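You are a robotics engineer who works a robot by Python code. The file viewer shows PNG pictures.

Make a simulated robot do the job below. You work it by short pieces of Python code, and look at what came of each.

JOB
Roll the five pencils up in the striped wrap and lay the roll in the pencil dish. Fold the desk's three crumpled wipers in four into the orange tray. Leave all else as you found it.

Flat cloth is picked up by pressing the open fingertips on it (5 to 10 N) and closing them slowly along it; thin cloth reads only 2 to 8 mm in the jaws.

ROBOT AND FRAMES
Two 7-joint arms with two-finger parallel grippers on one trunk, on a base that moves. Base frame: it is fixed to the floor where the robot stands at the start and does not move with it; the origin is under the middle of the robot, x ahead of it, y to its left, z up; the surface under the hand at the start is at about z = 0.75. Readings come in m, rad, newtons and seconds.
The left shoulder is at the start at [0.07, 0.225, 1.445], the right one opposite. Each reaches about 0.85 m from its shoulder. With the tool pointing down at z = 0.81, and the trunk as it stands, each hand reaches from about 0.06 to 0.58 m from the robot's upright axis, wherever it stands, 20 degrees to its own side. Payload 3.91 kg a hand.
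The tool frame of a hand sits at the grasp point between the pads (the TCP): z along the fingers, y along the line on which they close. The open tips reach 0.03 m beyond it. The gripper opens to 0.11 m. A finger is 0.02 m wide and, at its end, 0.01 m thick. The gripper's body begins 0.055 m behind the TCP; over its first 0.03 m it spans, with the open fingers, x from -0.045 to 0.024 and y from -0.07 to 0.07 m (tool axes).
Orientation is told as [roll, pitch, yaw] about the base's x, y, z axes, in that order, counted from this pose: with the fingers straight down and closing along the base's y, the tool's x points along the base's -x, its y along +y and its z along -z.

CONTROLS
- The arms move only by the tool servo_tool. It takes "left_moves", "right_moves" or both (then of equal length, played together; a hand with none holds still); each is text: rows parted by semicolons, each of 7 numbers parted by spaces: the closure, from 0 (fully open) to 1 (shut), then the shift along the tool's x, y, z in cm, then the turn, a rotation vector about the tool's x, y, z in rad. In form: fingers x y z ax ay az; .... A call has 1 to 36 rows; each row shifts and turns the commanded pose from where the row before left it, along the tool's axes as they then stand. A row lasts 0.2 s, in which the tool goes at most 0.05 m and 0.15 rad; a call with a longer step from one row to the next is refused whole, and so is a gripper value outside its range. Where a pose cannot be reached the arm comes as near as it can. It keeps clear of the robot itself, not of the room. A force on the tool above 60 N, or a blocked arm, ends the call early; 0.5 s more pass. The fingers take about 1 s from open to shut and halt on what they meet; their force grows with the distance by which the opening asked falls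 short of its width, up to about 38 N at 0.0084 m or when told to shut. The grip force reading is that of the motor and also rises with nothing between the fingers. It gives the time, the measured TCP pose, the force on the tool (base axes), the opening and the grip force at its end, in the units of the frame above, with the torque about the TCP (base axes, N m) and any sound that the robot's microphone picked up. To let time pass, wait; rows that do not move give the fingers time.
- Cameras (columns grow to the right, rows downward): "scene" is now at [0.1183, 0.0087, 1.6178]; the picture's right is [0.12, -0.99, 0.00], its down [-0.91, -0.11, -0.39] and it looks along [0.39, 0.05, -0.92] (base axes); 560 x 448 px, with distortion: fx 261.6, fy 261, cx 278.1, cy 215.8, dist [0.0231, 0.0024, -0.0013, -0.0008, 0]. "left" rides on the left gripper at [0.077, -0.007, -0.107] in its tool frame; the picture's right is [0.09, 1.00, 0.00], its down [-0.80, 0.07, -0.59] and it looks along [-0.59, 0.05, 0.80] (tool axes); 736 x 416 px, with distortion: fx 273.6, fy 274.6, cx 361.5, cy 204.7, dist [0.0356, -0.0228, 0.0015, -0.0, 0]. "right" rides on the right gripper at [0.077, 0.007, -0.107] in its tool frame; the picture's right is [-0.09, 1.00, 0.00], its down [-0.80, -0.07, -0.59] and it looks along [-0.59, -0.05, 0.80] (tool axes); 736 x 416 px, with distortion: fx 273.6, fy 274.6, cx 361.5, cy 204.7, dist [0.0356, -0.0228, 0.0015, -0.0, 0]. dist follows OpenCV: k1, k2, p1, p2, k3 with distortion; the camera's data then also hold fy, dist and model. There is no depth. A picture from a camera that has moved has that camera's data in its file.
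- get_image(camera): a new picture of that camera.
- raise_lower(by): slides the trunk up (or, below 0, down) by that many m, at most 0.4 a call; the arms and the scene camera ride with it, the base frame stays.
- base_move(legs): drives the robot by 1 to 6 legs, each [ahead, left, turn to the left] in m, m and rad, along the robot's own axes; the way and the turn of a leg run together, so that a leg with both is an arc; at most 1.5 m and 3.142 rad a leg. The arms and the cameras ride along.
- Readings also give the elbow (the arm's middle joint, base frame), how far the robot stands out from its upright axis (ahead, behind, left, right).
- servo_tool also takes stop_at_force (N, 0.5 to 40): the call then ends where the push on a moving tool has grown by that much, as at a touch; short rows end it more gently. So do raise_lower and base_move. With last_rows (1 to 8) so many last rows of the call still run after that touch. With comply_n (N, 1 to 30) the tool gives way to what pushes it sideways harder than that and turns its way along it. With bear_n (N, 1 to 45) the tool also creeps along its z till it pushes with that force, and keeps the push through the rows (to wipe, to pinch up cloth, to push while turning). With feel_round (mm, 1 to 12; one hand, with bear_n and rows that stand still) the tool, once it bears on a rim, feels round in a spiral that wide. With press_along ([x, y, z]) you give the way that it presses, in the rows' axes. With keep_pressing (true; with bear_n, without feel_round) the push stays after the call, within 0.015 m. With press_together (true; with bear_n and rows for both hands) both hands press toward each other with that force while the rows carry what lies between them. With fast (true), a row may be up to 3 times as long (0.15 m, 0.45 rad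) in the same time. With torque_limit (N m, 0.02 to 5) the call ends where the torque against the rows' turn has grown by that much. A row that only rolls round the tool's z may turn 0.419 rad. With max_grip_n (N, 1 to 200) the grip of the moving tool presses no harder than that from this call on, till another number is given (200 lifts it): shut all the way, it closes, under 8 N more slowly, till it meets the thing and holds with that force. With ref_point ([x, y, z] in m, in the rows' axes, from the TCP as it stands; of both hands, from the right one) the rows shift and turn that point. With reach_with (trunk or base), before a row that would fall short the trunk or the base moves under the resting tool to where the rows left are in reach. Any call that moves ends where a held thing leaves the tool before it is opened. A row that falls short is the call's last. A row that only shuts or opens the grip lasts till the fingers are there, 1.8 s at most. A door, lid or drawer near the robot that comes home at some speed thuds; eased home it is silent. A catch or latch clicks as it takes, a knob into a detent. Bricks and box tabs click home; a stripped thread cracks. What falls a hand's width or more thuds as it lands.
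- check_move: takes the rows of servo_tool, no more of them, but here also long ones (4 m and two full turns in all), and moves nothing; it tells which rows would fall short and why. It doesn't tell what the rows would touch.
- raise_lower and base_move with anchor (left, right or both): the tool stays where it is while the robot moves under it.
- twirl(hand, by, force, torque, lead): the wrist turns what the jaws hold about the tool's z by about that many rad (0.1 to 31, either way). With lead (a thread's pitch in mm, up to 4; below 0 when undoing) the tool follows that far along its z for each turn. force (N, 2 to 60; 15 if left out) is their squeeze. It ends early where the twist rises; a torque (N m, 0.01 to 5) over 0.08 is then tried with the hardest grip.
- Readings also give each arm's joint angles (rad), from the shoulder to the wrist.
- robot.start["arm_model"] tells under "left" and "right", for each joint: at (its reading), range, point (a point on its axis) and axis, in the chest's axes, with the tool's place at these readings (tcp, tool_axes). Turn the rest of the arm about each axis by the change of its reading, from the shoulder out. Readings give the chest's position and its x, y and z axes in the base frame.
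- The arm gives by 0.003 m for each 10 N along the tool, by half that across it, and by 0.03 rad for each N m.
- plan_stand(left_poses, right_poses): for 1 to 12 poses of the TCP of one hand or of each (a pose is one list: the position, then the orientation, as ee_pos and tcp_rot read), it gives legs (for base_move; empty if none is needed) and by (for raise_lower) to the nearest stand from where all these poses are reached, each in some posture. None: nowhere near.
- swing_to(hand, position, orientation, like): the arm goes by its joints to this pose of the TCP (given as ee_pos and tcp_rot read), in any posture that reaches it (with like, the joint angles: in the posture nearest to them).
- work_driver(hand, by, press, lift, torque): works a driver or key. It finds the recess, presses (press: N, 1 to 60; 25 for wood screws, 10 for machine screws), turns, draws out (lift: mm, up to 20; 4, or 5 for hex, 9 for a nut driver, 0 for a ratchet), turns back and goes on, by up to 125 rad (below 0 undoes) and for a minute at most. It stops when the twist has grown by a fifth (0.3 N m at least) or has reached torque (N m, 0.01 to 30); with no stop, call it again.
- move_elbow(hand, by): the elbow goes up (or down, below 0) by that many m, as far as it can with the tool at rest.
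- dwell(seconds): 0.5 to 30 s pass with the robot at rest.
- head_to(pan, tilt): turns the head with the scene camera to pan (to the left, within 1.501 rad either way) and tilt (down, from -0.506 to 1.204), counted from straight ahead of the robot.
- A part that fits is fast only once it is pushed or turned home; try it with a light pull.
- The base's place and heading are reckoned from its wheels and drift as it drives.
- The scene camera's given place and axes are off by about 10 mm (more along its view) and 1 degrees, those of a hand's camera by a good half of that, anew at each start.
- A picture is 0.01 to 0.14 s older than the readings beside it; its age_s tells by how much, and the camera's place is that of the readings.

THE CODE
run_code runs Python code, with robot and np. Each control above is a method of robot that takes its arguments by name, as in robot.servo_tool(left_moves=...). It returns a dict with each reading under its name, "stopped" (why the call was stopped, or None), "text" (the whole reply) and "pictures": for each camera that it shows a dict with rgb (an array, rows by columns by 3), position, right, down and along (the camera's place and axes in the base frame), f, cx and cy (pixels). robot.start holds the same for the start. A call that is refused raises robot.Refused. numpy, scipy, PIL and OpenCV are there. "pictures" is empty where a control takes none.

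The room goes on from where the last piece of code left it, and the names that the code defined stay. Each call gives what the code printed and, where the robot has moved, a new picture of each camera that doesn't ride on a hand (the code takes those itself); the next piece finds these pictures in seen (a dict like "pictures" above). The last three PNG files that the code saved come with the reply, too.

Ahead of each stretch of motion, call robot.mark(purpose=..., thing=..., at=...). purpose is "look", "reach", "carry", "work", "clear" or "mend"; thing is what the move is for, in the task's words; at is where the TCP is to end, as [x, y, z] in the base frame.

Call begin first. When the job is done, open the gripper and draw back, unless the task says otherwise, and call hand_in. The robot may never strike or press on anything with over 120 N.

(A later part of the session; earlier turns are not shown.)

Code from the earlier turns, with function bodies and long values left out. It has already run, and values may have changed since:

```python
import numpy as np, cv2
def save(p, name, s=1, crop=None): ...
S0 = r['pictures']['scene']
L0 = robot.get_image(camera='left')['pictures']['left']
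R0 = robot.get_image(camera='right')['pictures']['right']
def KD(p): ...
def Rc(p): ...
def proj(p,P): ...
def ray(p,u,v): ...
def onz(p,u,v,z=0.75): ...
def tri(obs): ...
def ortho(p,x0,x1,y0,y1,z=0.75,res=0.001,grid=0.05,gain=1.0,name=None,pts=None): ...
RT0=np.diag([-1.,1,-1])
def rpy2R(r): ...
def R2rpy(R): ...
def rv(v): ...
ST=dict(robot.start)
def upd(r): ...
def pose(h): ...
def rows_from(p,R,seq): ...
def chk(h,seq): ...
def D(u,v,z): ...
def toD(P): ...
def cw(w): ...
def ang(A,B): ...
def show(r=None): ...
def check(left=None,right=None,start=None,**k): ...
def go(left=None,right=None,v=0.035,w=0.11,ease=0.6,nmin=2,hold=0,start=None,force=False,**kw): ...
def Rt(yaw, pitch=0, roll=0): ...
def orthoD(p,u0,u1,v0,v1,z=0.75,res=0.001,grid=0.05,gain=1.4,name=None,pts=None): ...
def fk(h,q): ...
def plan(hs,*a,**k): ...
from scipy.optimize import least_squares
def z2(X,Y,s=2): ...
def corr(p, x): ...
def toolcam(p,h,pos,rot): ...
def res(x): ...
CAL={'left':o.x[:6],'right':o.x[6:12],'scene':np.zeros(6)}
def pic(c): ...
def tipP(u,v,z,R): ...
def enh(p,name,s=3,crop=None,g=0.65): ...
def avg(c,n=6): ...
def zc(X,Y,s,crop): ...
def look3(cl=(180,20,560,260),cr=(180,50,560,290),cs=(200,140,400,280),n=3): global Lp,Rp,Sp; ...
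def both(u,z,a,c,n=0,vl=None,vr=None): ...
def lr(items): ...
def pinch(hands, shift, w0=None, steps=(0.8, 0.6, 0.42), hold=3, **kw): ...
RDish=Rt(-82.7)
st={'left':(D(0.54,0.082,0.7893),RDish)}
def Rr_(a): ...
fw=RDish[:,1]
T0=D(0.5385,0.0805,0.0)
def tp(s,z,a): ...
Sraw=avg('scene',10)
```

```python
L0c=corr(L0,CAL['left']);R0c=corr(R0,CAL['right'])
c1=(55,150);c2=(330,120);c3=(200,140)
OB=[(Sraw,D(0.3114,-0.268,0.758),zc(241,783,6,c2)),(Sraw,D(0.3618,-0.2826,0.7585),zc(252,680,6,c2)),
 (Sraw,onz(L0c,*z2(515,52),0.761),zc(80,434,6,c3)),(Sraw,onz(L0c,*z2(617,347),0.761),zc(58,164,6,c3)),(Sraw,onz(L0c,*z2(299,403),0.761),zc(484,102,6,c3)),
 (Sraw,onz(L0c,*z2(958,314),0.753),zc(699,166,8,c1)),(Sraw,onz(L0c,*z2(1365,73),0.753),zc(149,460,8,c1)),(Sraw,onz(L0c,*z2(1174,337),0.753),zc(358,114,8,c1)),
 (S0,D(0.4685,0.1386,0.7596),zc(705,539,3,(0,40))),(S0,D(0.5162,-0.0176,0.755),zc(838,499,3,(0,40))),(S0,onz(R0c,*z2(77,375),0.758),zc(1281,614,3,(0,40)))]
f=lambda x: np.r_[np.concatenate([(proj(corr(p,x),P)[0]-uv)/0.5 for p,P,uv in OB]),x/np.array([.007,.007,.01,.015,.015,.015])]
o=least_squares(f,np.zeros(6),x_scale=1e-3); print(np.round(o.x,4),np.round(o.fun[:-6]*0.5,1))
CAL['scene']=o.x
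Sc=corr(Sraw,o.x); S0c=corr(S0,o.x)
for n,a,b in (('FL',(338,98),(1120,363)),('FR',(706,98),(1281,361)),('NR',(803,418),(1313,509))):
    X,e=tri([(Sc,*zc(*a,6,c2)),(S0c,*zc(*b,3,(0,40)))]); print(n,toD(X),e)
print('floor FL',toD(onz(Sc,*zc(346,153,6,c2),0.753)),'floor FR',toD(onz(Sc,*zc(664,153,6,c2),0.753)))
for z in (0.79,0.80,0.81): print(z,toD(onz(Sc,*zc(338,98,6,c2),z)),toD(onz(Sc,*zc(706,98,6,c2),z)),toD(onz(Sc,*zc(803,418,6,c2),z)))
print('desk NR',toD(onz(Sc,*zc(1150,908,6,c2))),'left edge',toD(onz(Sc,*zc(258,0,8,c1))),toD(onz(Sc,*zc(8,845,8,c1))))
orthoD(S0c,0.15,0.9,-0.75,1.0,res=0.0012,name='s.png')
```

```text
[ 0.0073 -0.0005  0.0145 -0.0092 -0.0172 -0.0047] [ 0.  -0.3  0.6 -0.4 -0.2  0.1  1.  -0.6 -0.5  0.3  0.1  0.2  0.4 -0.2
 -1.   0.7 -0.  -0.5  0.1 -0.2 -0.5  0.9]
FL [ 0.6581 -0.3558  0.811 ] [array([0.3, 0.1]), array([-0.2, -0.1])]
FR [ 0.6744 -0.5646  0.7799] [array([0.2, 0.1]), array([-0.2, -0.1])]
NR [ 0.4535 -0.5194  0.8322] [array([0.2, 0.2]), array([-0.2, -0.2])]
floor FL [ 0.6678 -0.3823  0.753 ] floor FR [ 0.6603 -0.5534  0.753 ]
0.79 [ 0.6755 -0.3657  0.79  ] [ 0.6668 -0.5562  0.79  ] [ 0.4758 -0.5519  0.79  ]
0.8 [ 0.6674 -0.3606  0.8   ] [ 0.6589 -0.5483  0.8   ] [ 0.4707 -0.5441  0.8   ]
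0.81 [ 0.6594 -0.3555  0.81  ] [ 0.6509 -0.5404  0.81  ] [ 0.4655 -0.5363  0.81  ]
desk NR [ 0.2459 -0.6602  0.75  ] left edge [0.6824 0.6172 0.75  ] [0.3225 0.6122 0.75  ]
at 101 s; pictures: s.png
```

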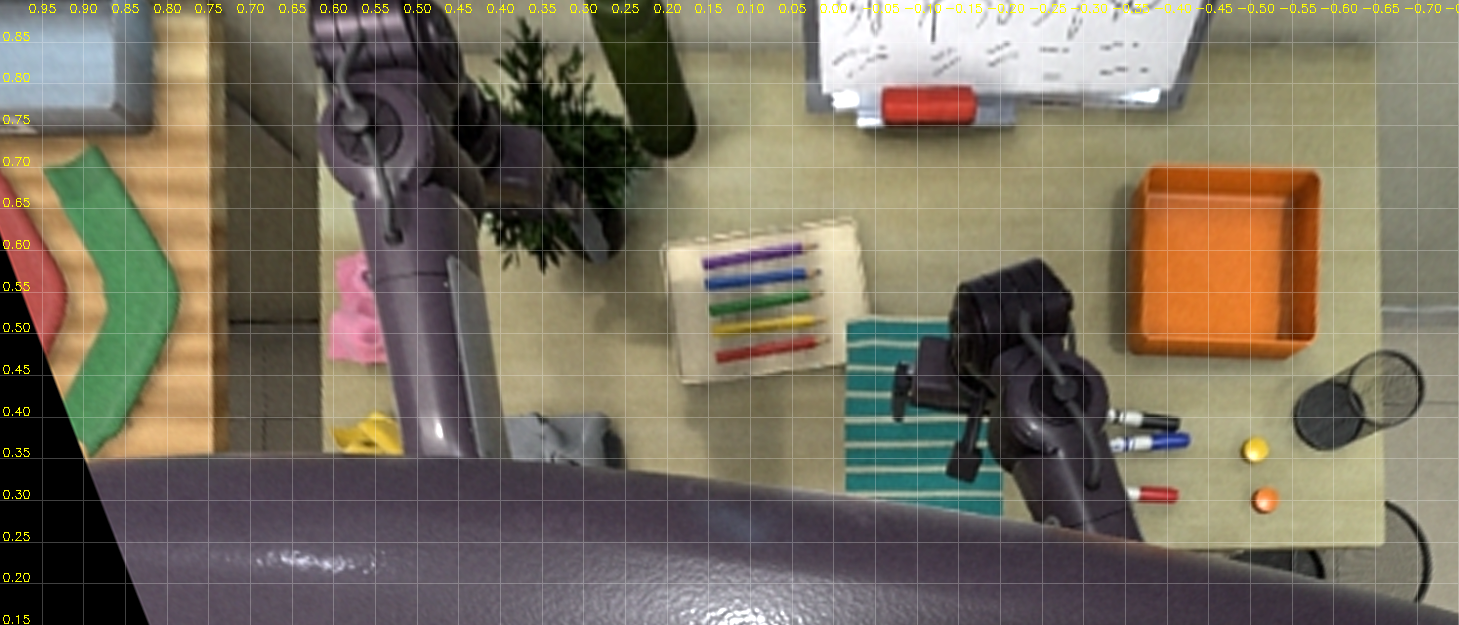

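```python
def Rb(yaw,pitch=0): return rv([0,np.radians(pitch),0])@rv([0,0,np.radians(yaw)])@RT0
l=[(np.array([0.385,0.145,0.915]),Rb(-90,-8),cw(0.05))]
r=[(np.array([0.385,-0.145,0.915]),Rb(90,-8),cw(0.05))]
print(check(left=l,right=r))
robot.mark(purpose='reach',thing='grey wiper',at=list(D(0.325,0.475,0.915)))
go(left=l,right=r,v=0.03)
res=upd(robot.base_move(legs=[[-0.085,0.326,0.151]])); show(res); print(ST['robot x, y, heading'])
look3(cs=(180,120,440,280)); enh(Lp,'l.png',2); enh(Rp,'r.png',2)
```

```text
[4 rows] every row is in reach
t 102.9 L uvz [0.4023 0.0855 0.9153] rpy [ 0.14  0.   -1.57] F [0.6, 0.4, -0.3] w 0.0495 g 0.1 | R uvz [ 0.3589 -0.2015  0.9145] rpy [-0.14  0.    1.57] F [-0.2, -1.3, 0.3] w 0.0502 g 0.0
  >> ["left joints allow a turn about the tool's z of: [1.92, -0.698]", "right joints allow a turn about the tool's z of: [0.698, -1.047]"]
t 105.3 L uvz [0.3233 0.4726 0.9152] rpy [ 0.13  0.   -1.42] F [-0.7, 1.2, 0.3] w 0.0495 g 0.1 | R uvz [0.3235 0.1824 0.9142] rpy [-0.14  0.    1.72] F [-0.9, -2.0, 1.7] w 0.0502 g 0.2
[-0.1093, 0.3172, 0.152]
at 105 s; pictures: scene, s.png, l.png, r.png
```

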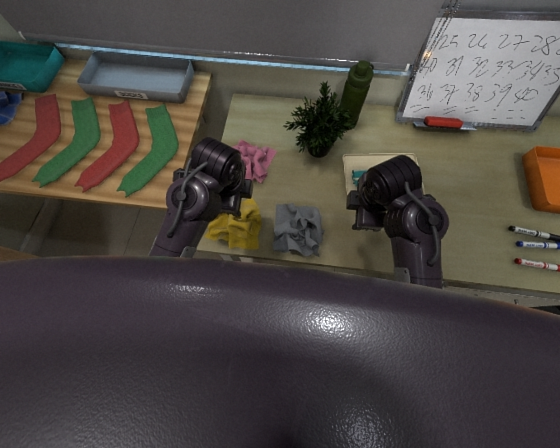

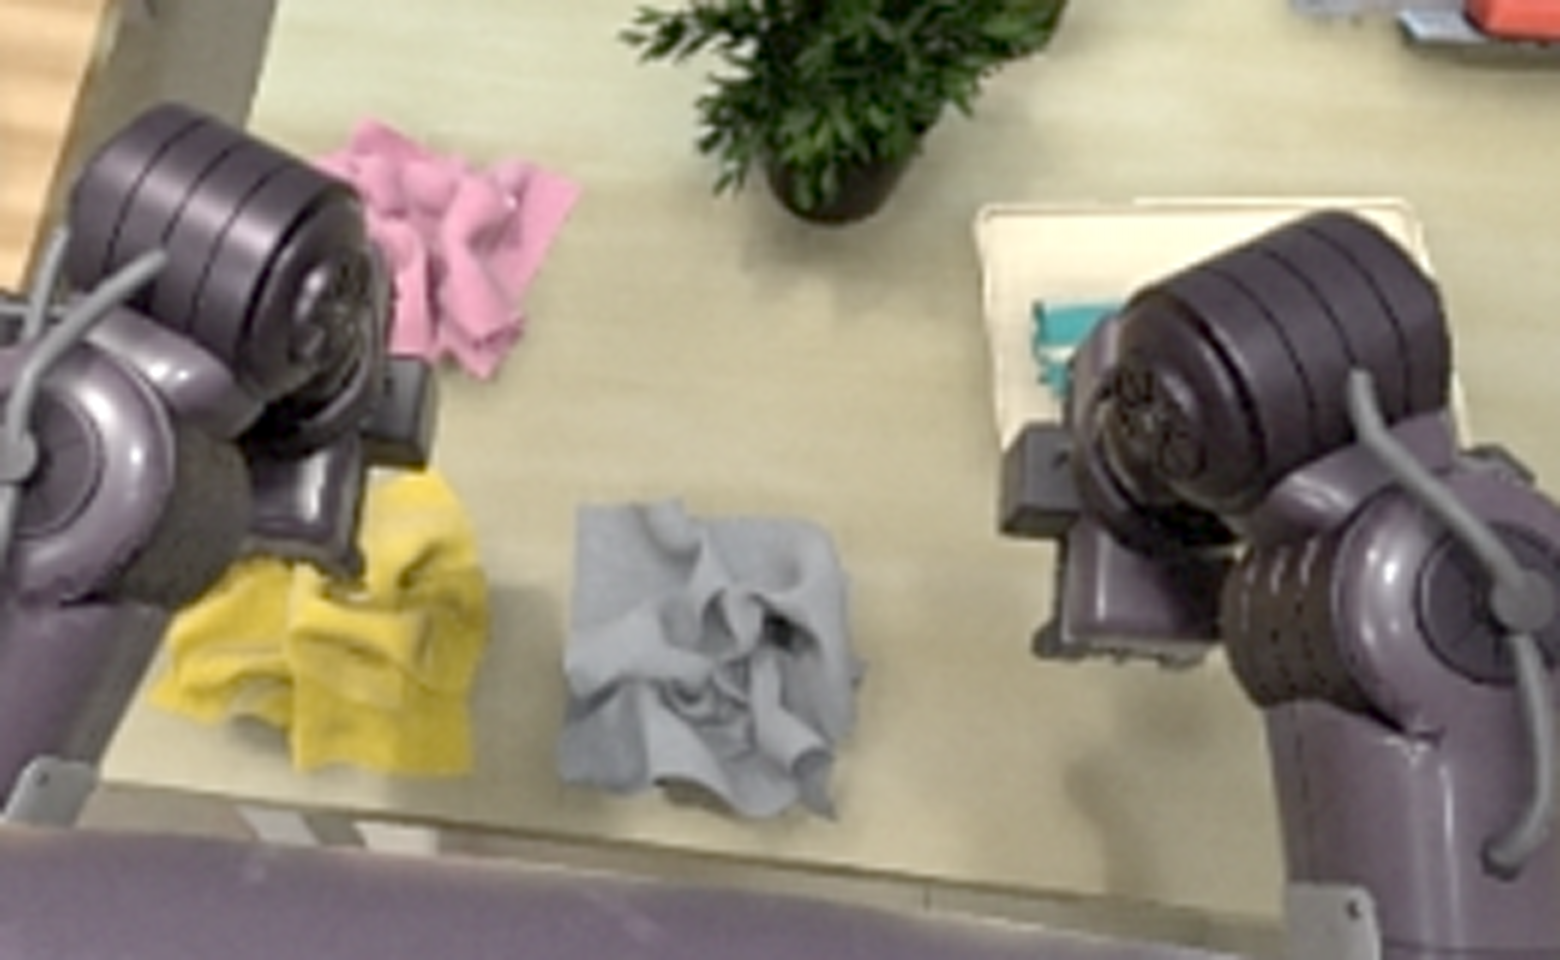

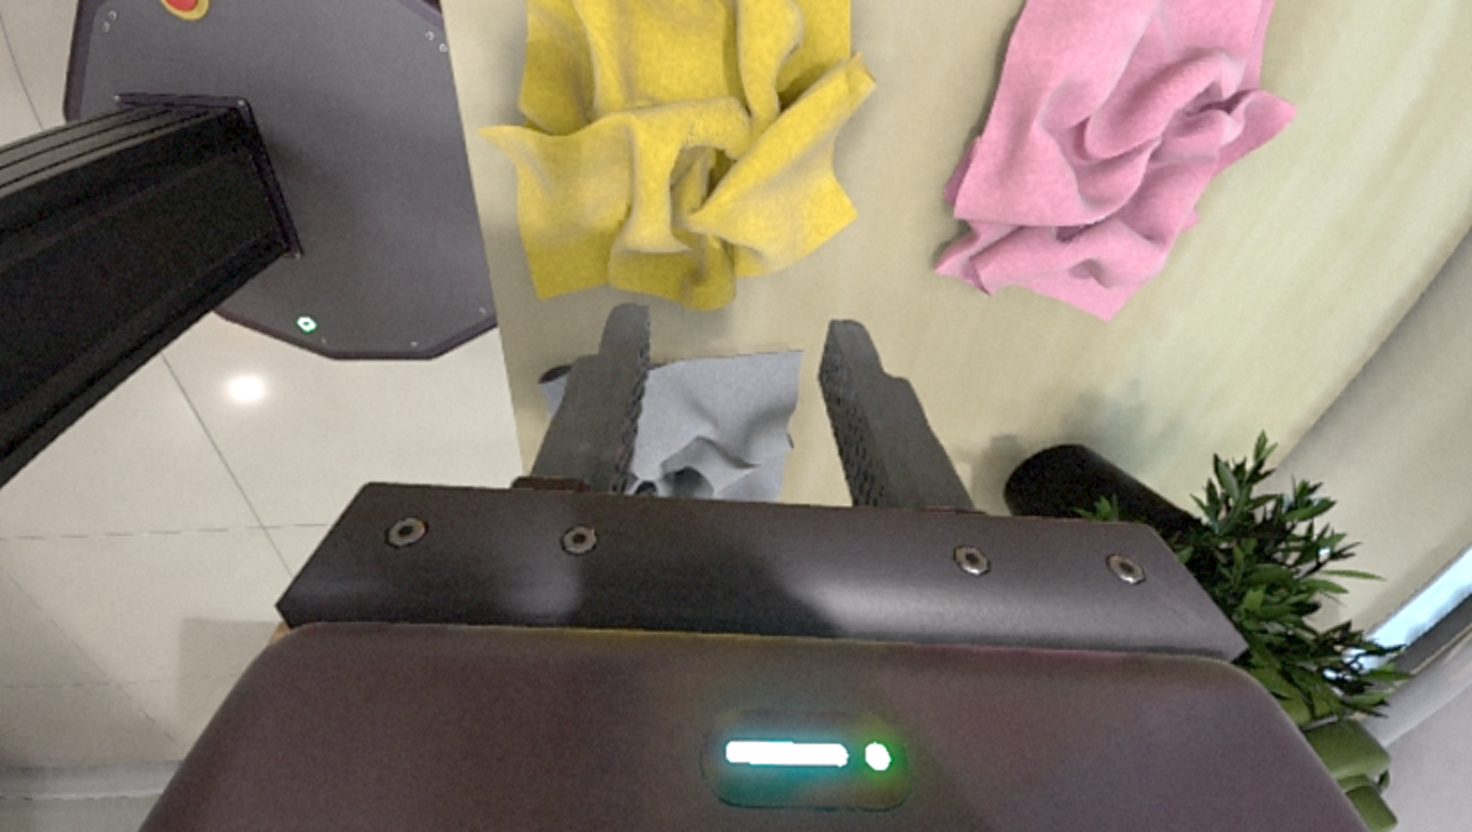

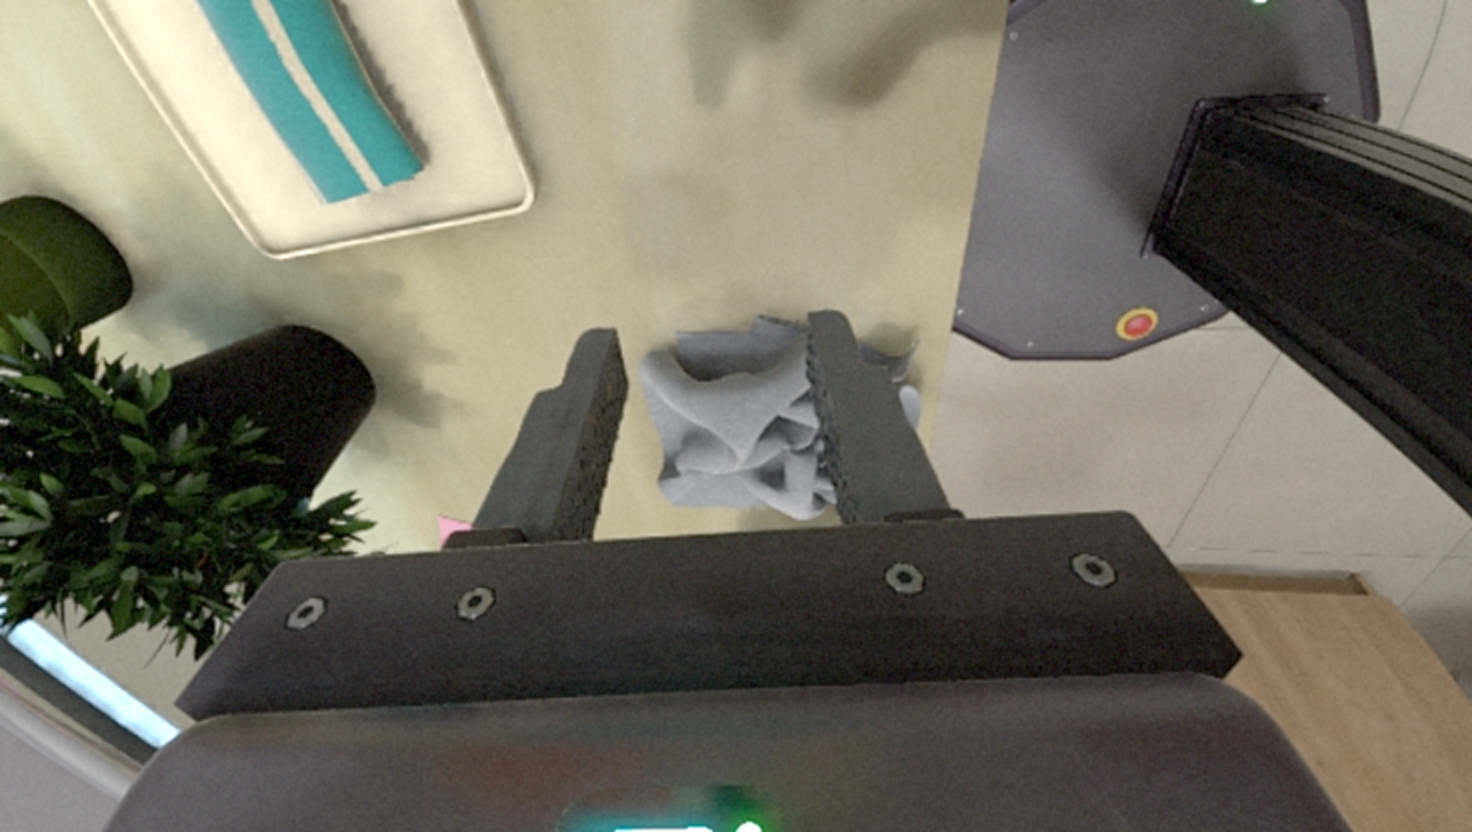

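```python
Lp=avg('left',10);Rp=avg('right',10);Sp=avg('scene',10)
enh(Rp,'r.png',8,(305,140,475,275),g=1.0); enh(Lp,'l.png',8,(255,160,425,260),g=1.0)
orthoD(Sp,0.2,0.66,0.1,0.66,z=0.755,res=0.0004,name='s.png',gain=1.5)
print('dish',toD(onz(Rp,*z2(530,205),0.761)),toD(onz(Rp,*z2(272,255),0.761)),'was',toD(onz(L0c,*z2(515,52),0.761)),toD(onz(L0c,*z2(617,347),0.761)))
print('edge',toD(onz(Rp,*z2(1008,5))),toD(onz(Rp,*z2(930,440))),toD(onz(Lp,*z2(440,5))),toD(onz(Lp,*z2(521,470))))
```

```text
dish [0.437  0.1764 0.761 ] [0.5946 0.1967 0.761 ] was [0.4385 0.1798 0.761 ] [0.5989 0.1992 0.761 ]
edge [0.2329 0.1169 0.75  ] [0.2321 0.3265 0.75  ] [0.2292 0.5392 0.75  ] [0.2293 0.3008 0.75  ]
at 105 s; pictures: r.png, l.png, s.png
```

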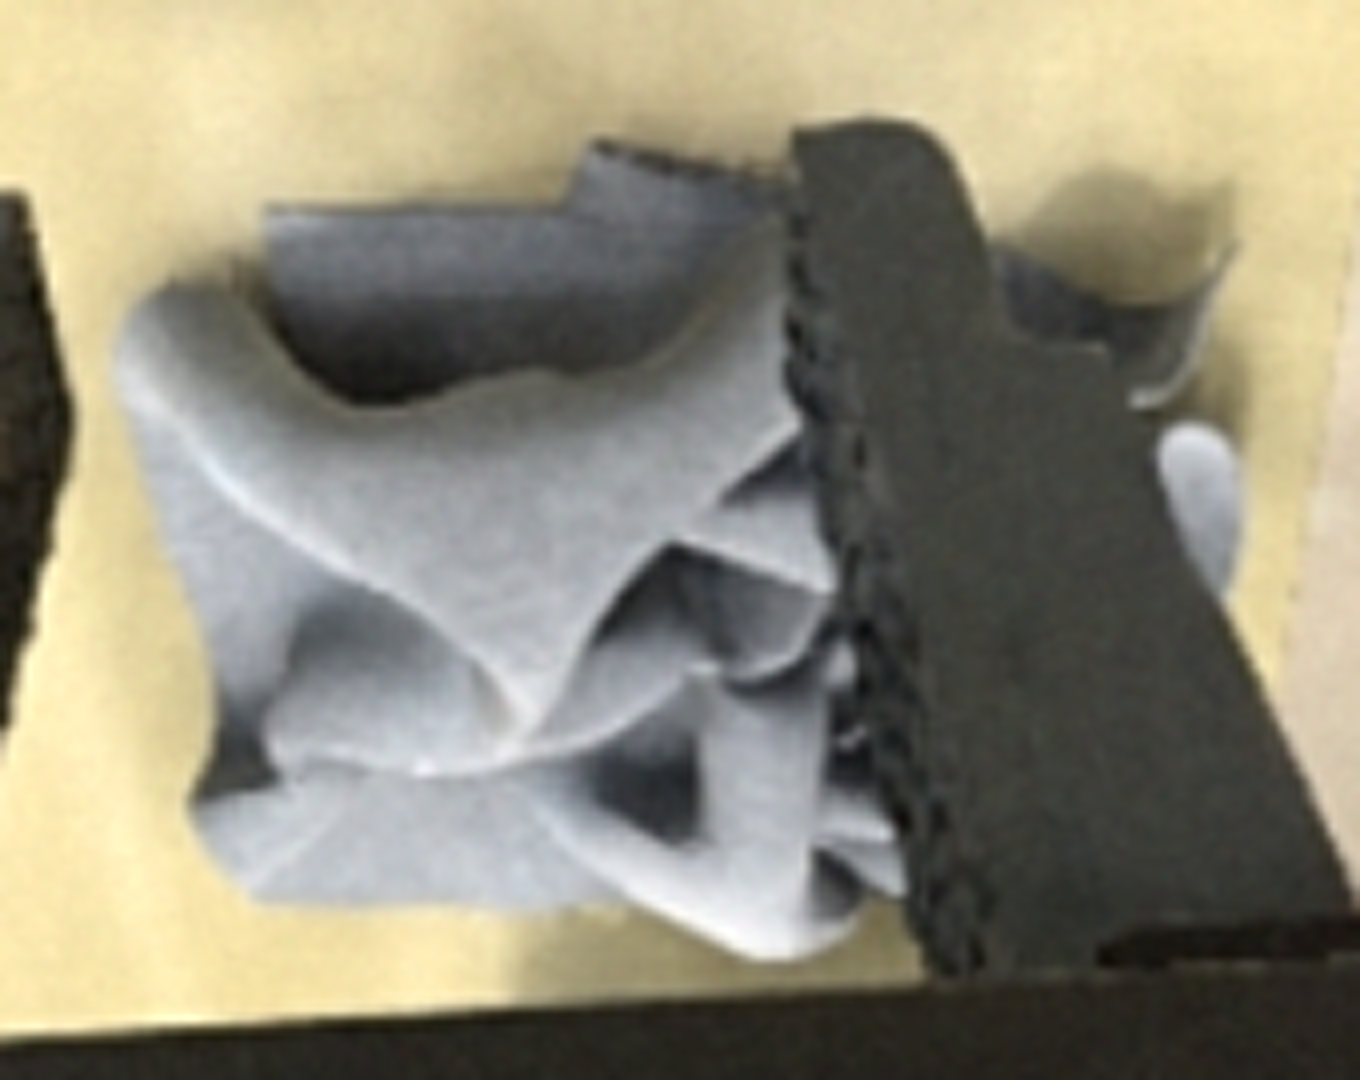

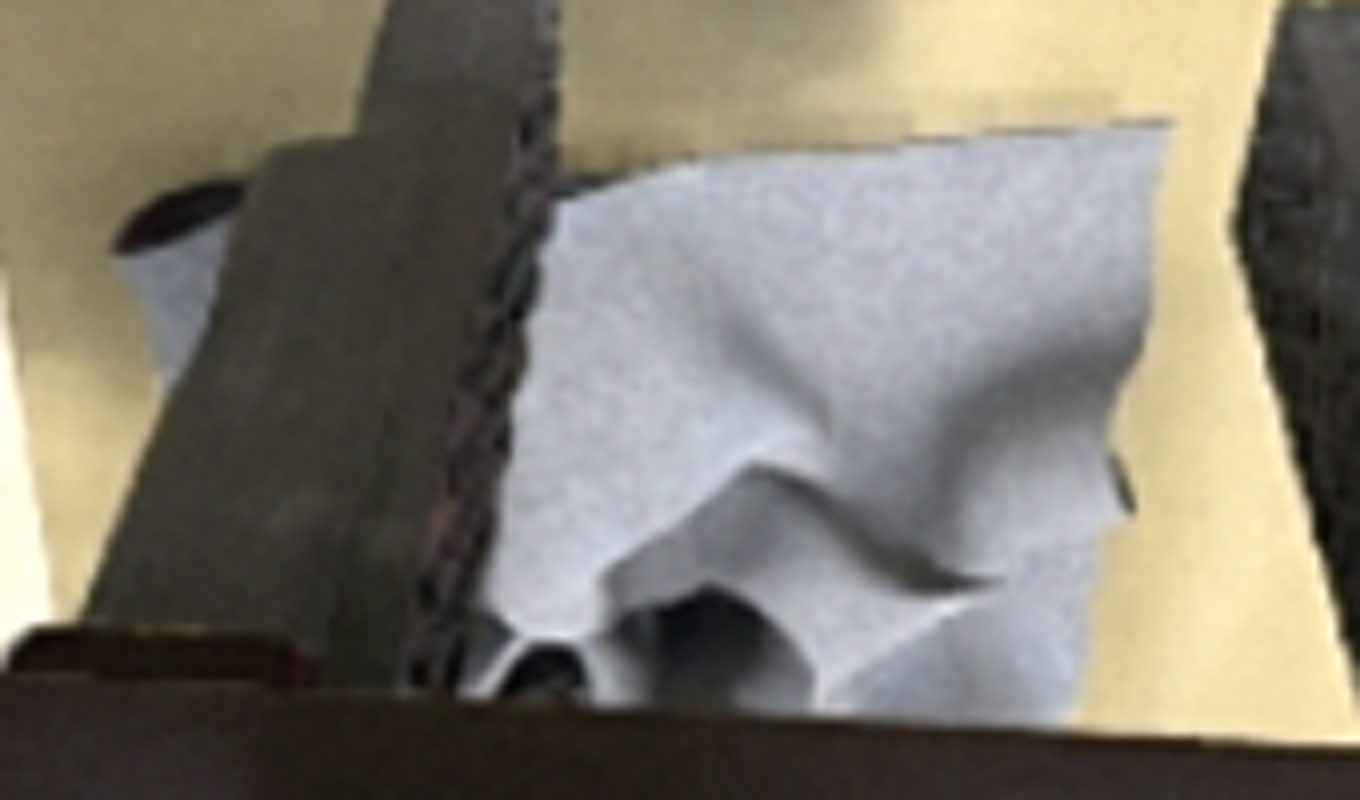

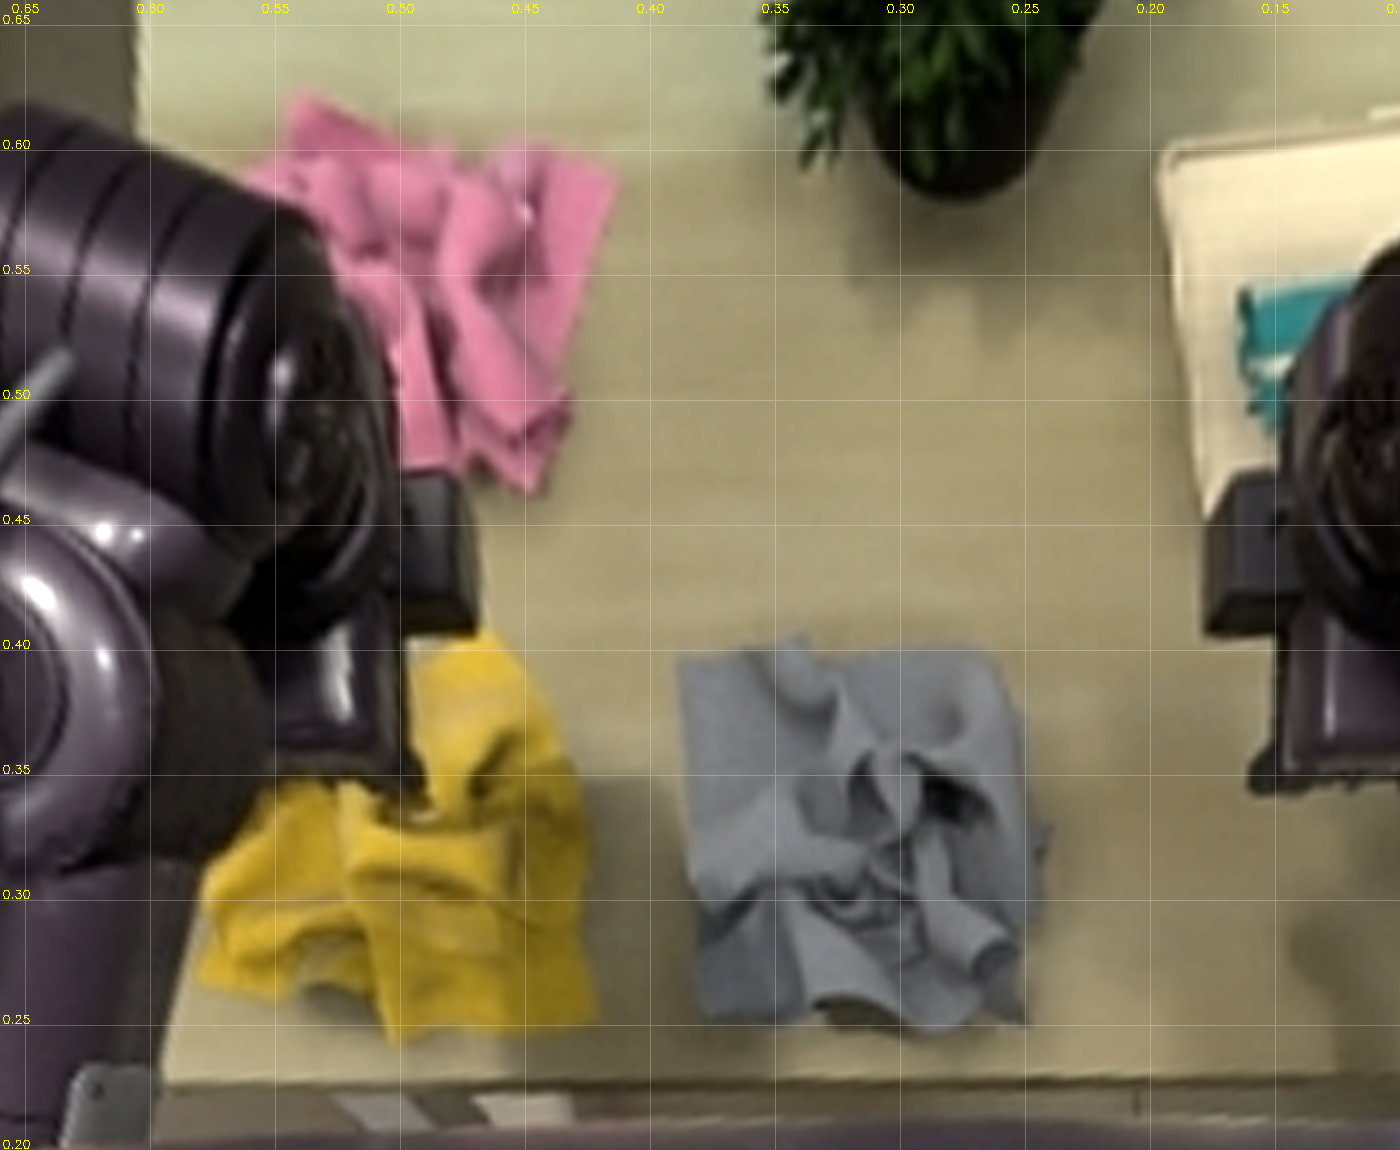

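```python
def oP(p,X,Y,u1,v1,res,z): # ortho pixel -> picture pixel
    return tuple(proj(p,D(u1-Y*res,v1-X*res,z))[0])
X,e=tri([(Lp,*zc(1172,120,8,(255,160))),(Sp,*oP(Sp,677,658,0.66,0.66,0.0004,0.755))]); print('FL',toD(X),e,toD(onz(Lp,*zc(1172,120,8,(255,160)),0.753)))
print('FL edges',toD(onz(Lp,*zc(1152,280,8,(255,160)),0.753)),toD(onz(Lp,*zc(900,143,8,(255,160)),0.753)))
print('FR',toD(onz(Rp,*zc(265,208,8,(305,140)),0.752)),toD(onz(Rp,*zc(570,208,8,(305,140)),0.752)),toD(onz(Rp,*zc(270,300,8,(305,140)),0.752)))
FL=toD(onz(Lp,*zc(1172,120,8,(255,160)),0.753))
l=[(D(0.37,0.42,0.865),Rt(-90,-2),cw(0.035)),(D(FL[0]-0.010,FL[1]-0.014,0.812),Rt(-90,2),cw(0.03))]
r=[(D(0.345,0.195,0.895),Rt(90,-5),None),(D(0.368,0.215,0.862),Rt(90,0),None)]
robot.mark(purpose='reach',thing='grey wiper',at=list(D(FL[0]-0.010,FL[1]-0.014,0.781)))
go(left=l,right=r,v=0.025)
look3(cs=(200,150,400,280)); enh(Lp,'l.png',3,(150,0,600,270),g=0.9); enh(Rp,'r.png',4,(220,60,560,280),g=0.9)
```

```text
FL [0.4    0.3897 0.7489] [array([-0.3, -0.1]), array([ 0. , -0.1])] [0.3988 0.392  0.753 ]
FL edges [0.4008 0.3634 0.753 ] [0.3584 0.3879 0.753 ]
FR [0.3776 0.2506 0.752 ] [0.3347 0.2509 0.752 ] [0.379  0.2655 0.752 ]
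t 107.2 L uvz [0.3884 0.3799 0.8125] rpy [-0.03  0.   -1.42] F [0.6, 1.2, 0.7] w 0.0314 g 0.1 | R uvz [0.367  0.217  0.8622] rpy [-0.    0.    1.72] F [0.6, -2.3, 0.9] w 0.0502 g 0.1
  >> ["left joints allow a turn about the tool's z of: [3.142, -2.269]", "right joints allow a turn about the tool's z of: [0.698, -1.047]"]
at 107 s; pictures: scene, s.png, l.png, r.png
```

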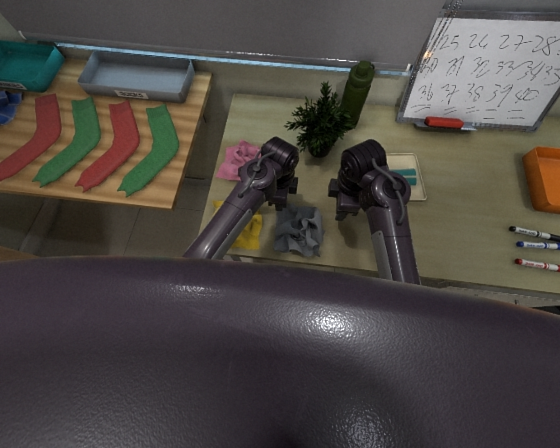

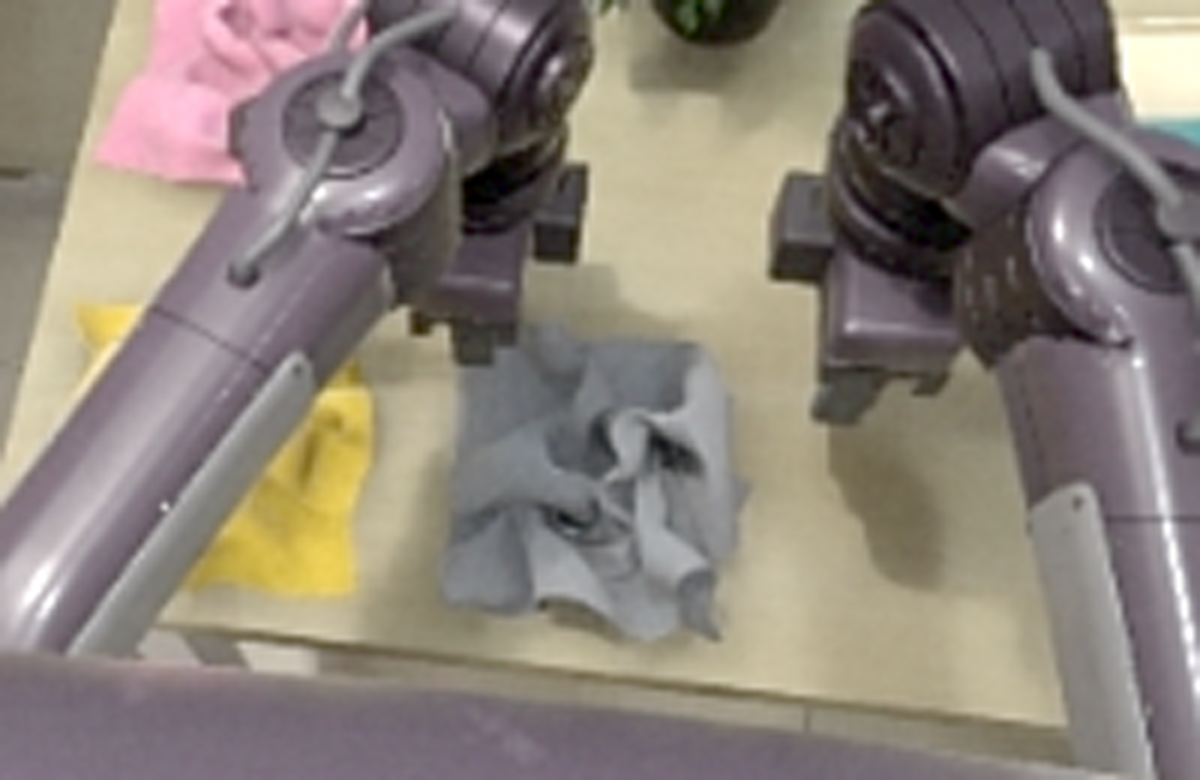

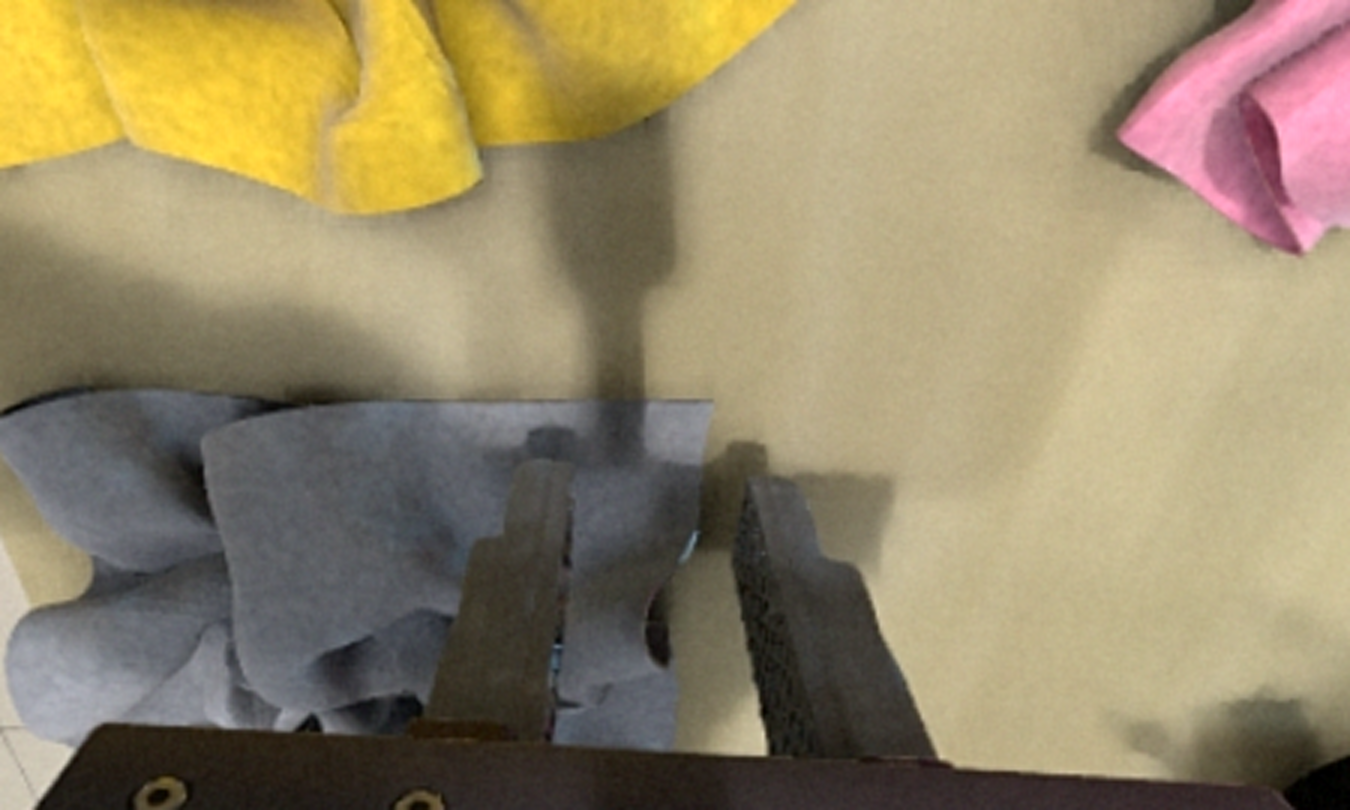

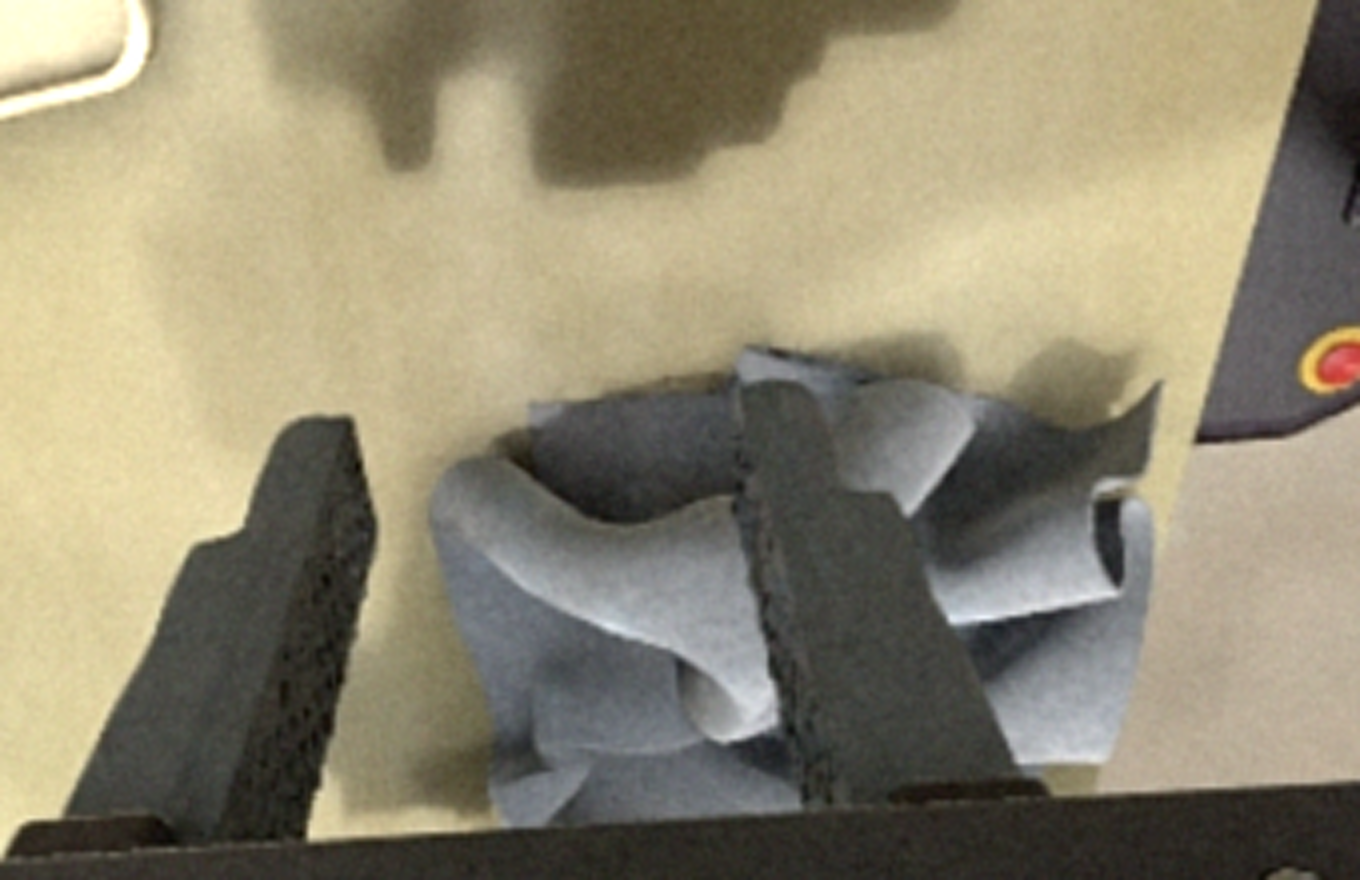

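```python
C=toD(onz(Lp,*zc(713,401,3,(150,0)),0.752)); print(C,toD(onz(Lp,*zc(697,520,3,(150,0)),0.753)))
go(left=[(D(C[0]-0.010,C[1]-0.0135,0.7790),Rt(-90,2),cw(0.03))],v=0.007,ease=0.9,hold=2)
print(ST['left_wrist_force'])
```

```text
[0.4    0.3906 0.752 ] [0.4002 0.3618 0.753 ]
t 108.7 L uvz [0.3895 0.3773 0.781 ] rpy [-0.04  0.   -1.42] F [-3.1, 1.9, 6.8] w 0.0310 g 0.0 | R uvz [0.3667 0.2169 0.8624] rpy [-0.    0.    1.72] F [-0.5, -2.3, 0.1] w 0.0502 g 0.0
  >> ["left joints allow a turn about the tool's z of: [4.363, -1.222]"]
[-3.1, 1.9, 6.8]
at 109 s; pictures: scene
```

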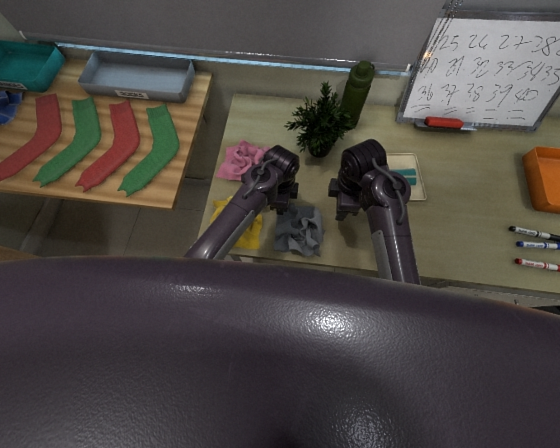

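```python
pinch(['left'],dict(left=D(-0.003,0,0)))
robot.mark(purpose='work',thing='grey wiper',at=list(D(0.425,0.447,0.853)))
go(left=[(D(0.392,0.383,0.803),None,None,2.5),(D(0.425,0.447,0.853),Rt(-90,0),None)],v=0.016)
def lk(cs=(200,150,400,280),n=3):
    global Lp,Rp,Sp
    Lp=avg('left',n);Rp=avg('right',n);Sp=avg('scene',n)
    enh(Lp,'l.png',3,(120,0,620,290),g=0.85);enh(Rp,'r.png',3,(120,0,620,290),g=0.85);enh(Sp,'s.png',6,cs,g=0.85)
lk()
```

```text
t 116.3 L uvz [0.3883 0.3762 0.7813] rpy [-0.04 -0.   -1.42] F [1.6, 0.8, 6.7] w 0.0023 g 38.0 | R uvz [0.367  0.2167 0.8624] rpy [-0.    0.    1.72] F [-0.5, -2.3, 0.0] w 0.0502 g 0.0
  >> ["left joints allow a turn about the tool's z of: [4.363, -1.222]"]
t 118.4 L uvz [0.4237 0.4481 0.8508] rpy [-0.01  0.   -1.42] F [0.3, 0.0, -0.4] w 0.0023 g 38.3 | R uvz [0.3672 0.217  0.8625] rpy [-0.    0.    1.72] F [-0.1, -1.5, 0.0] w 0.0502 g 0.1
  >> ["left joints allow a turn about the tool's z of: [2.793, -1.047]"]
at 118 s; pictures: scene, l.png, r.png, s.png
```

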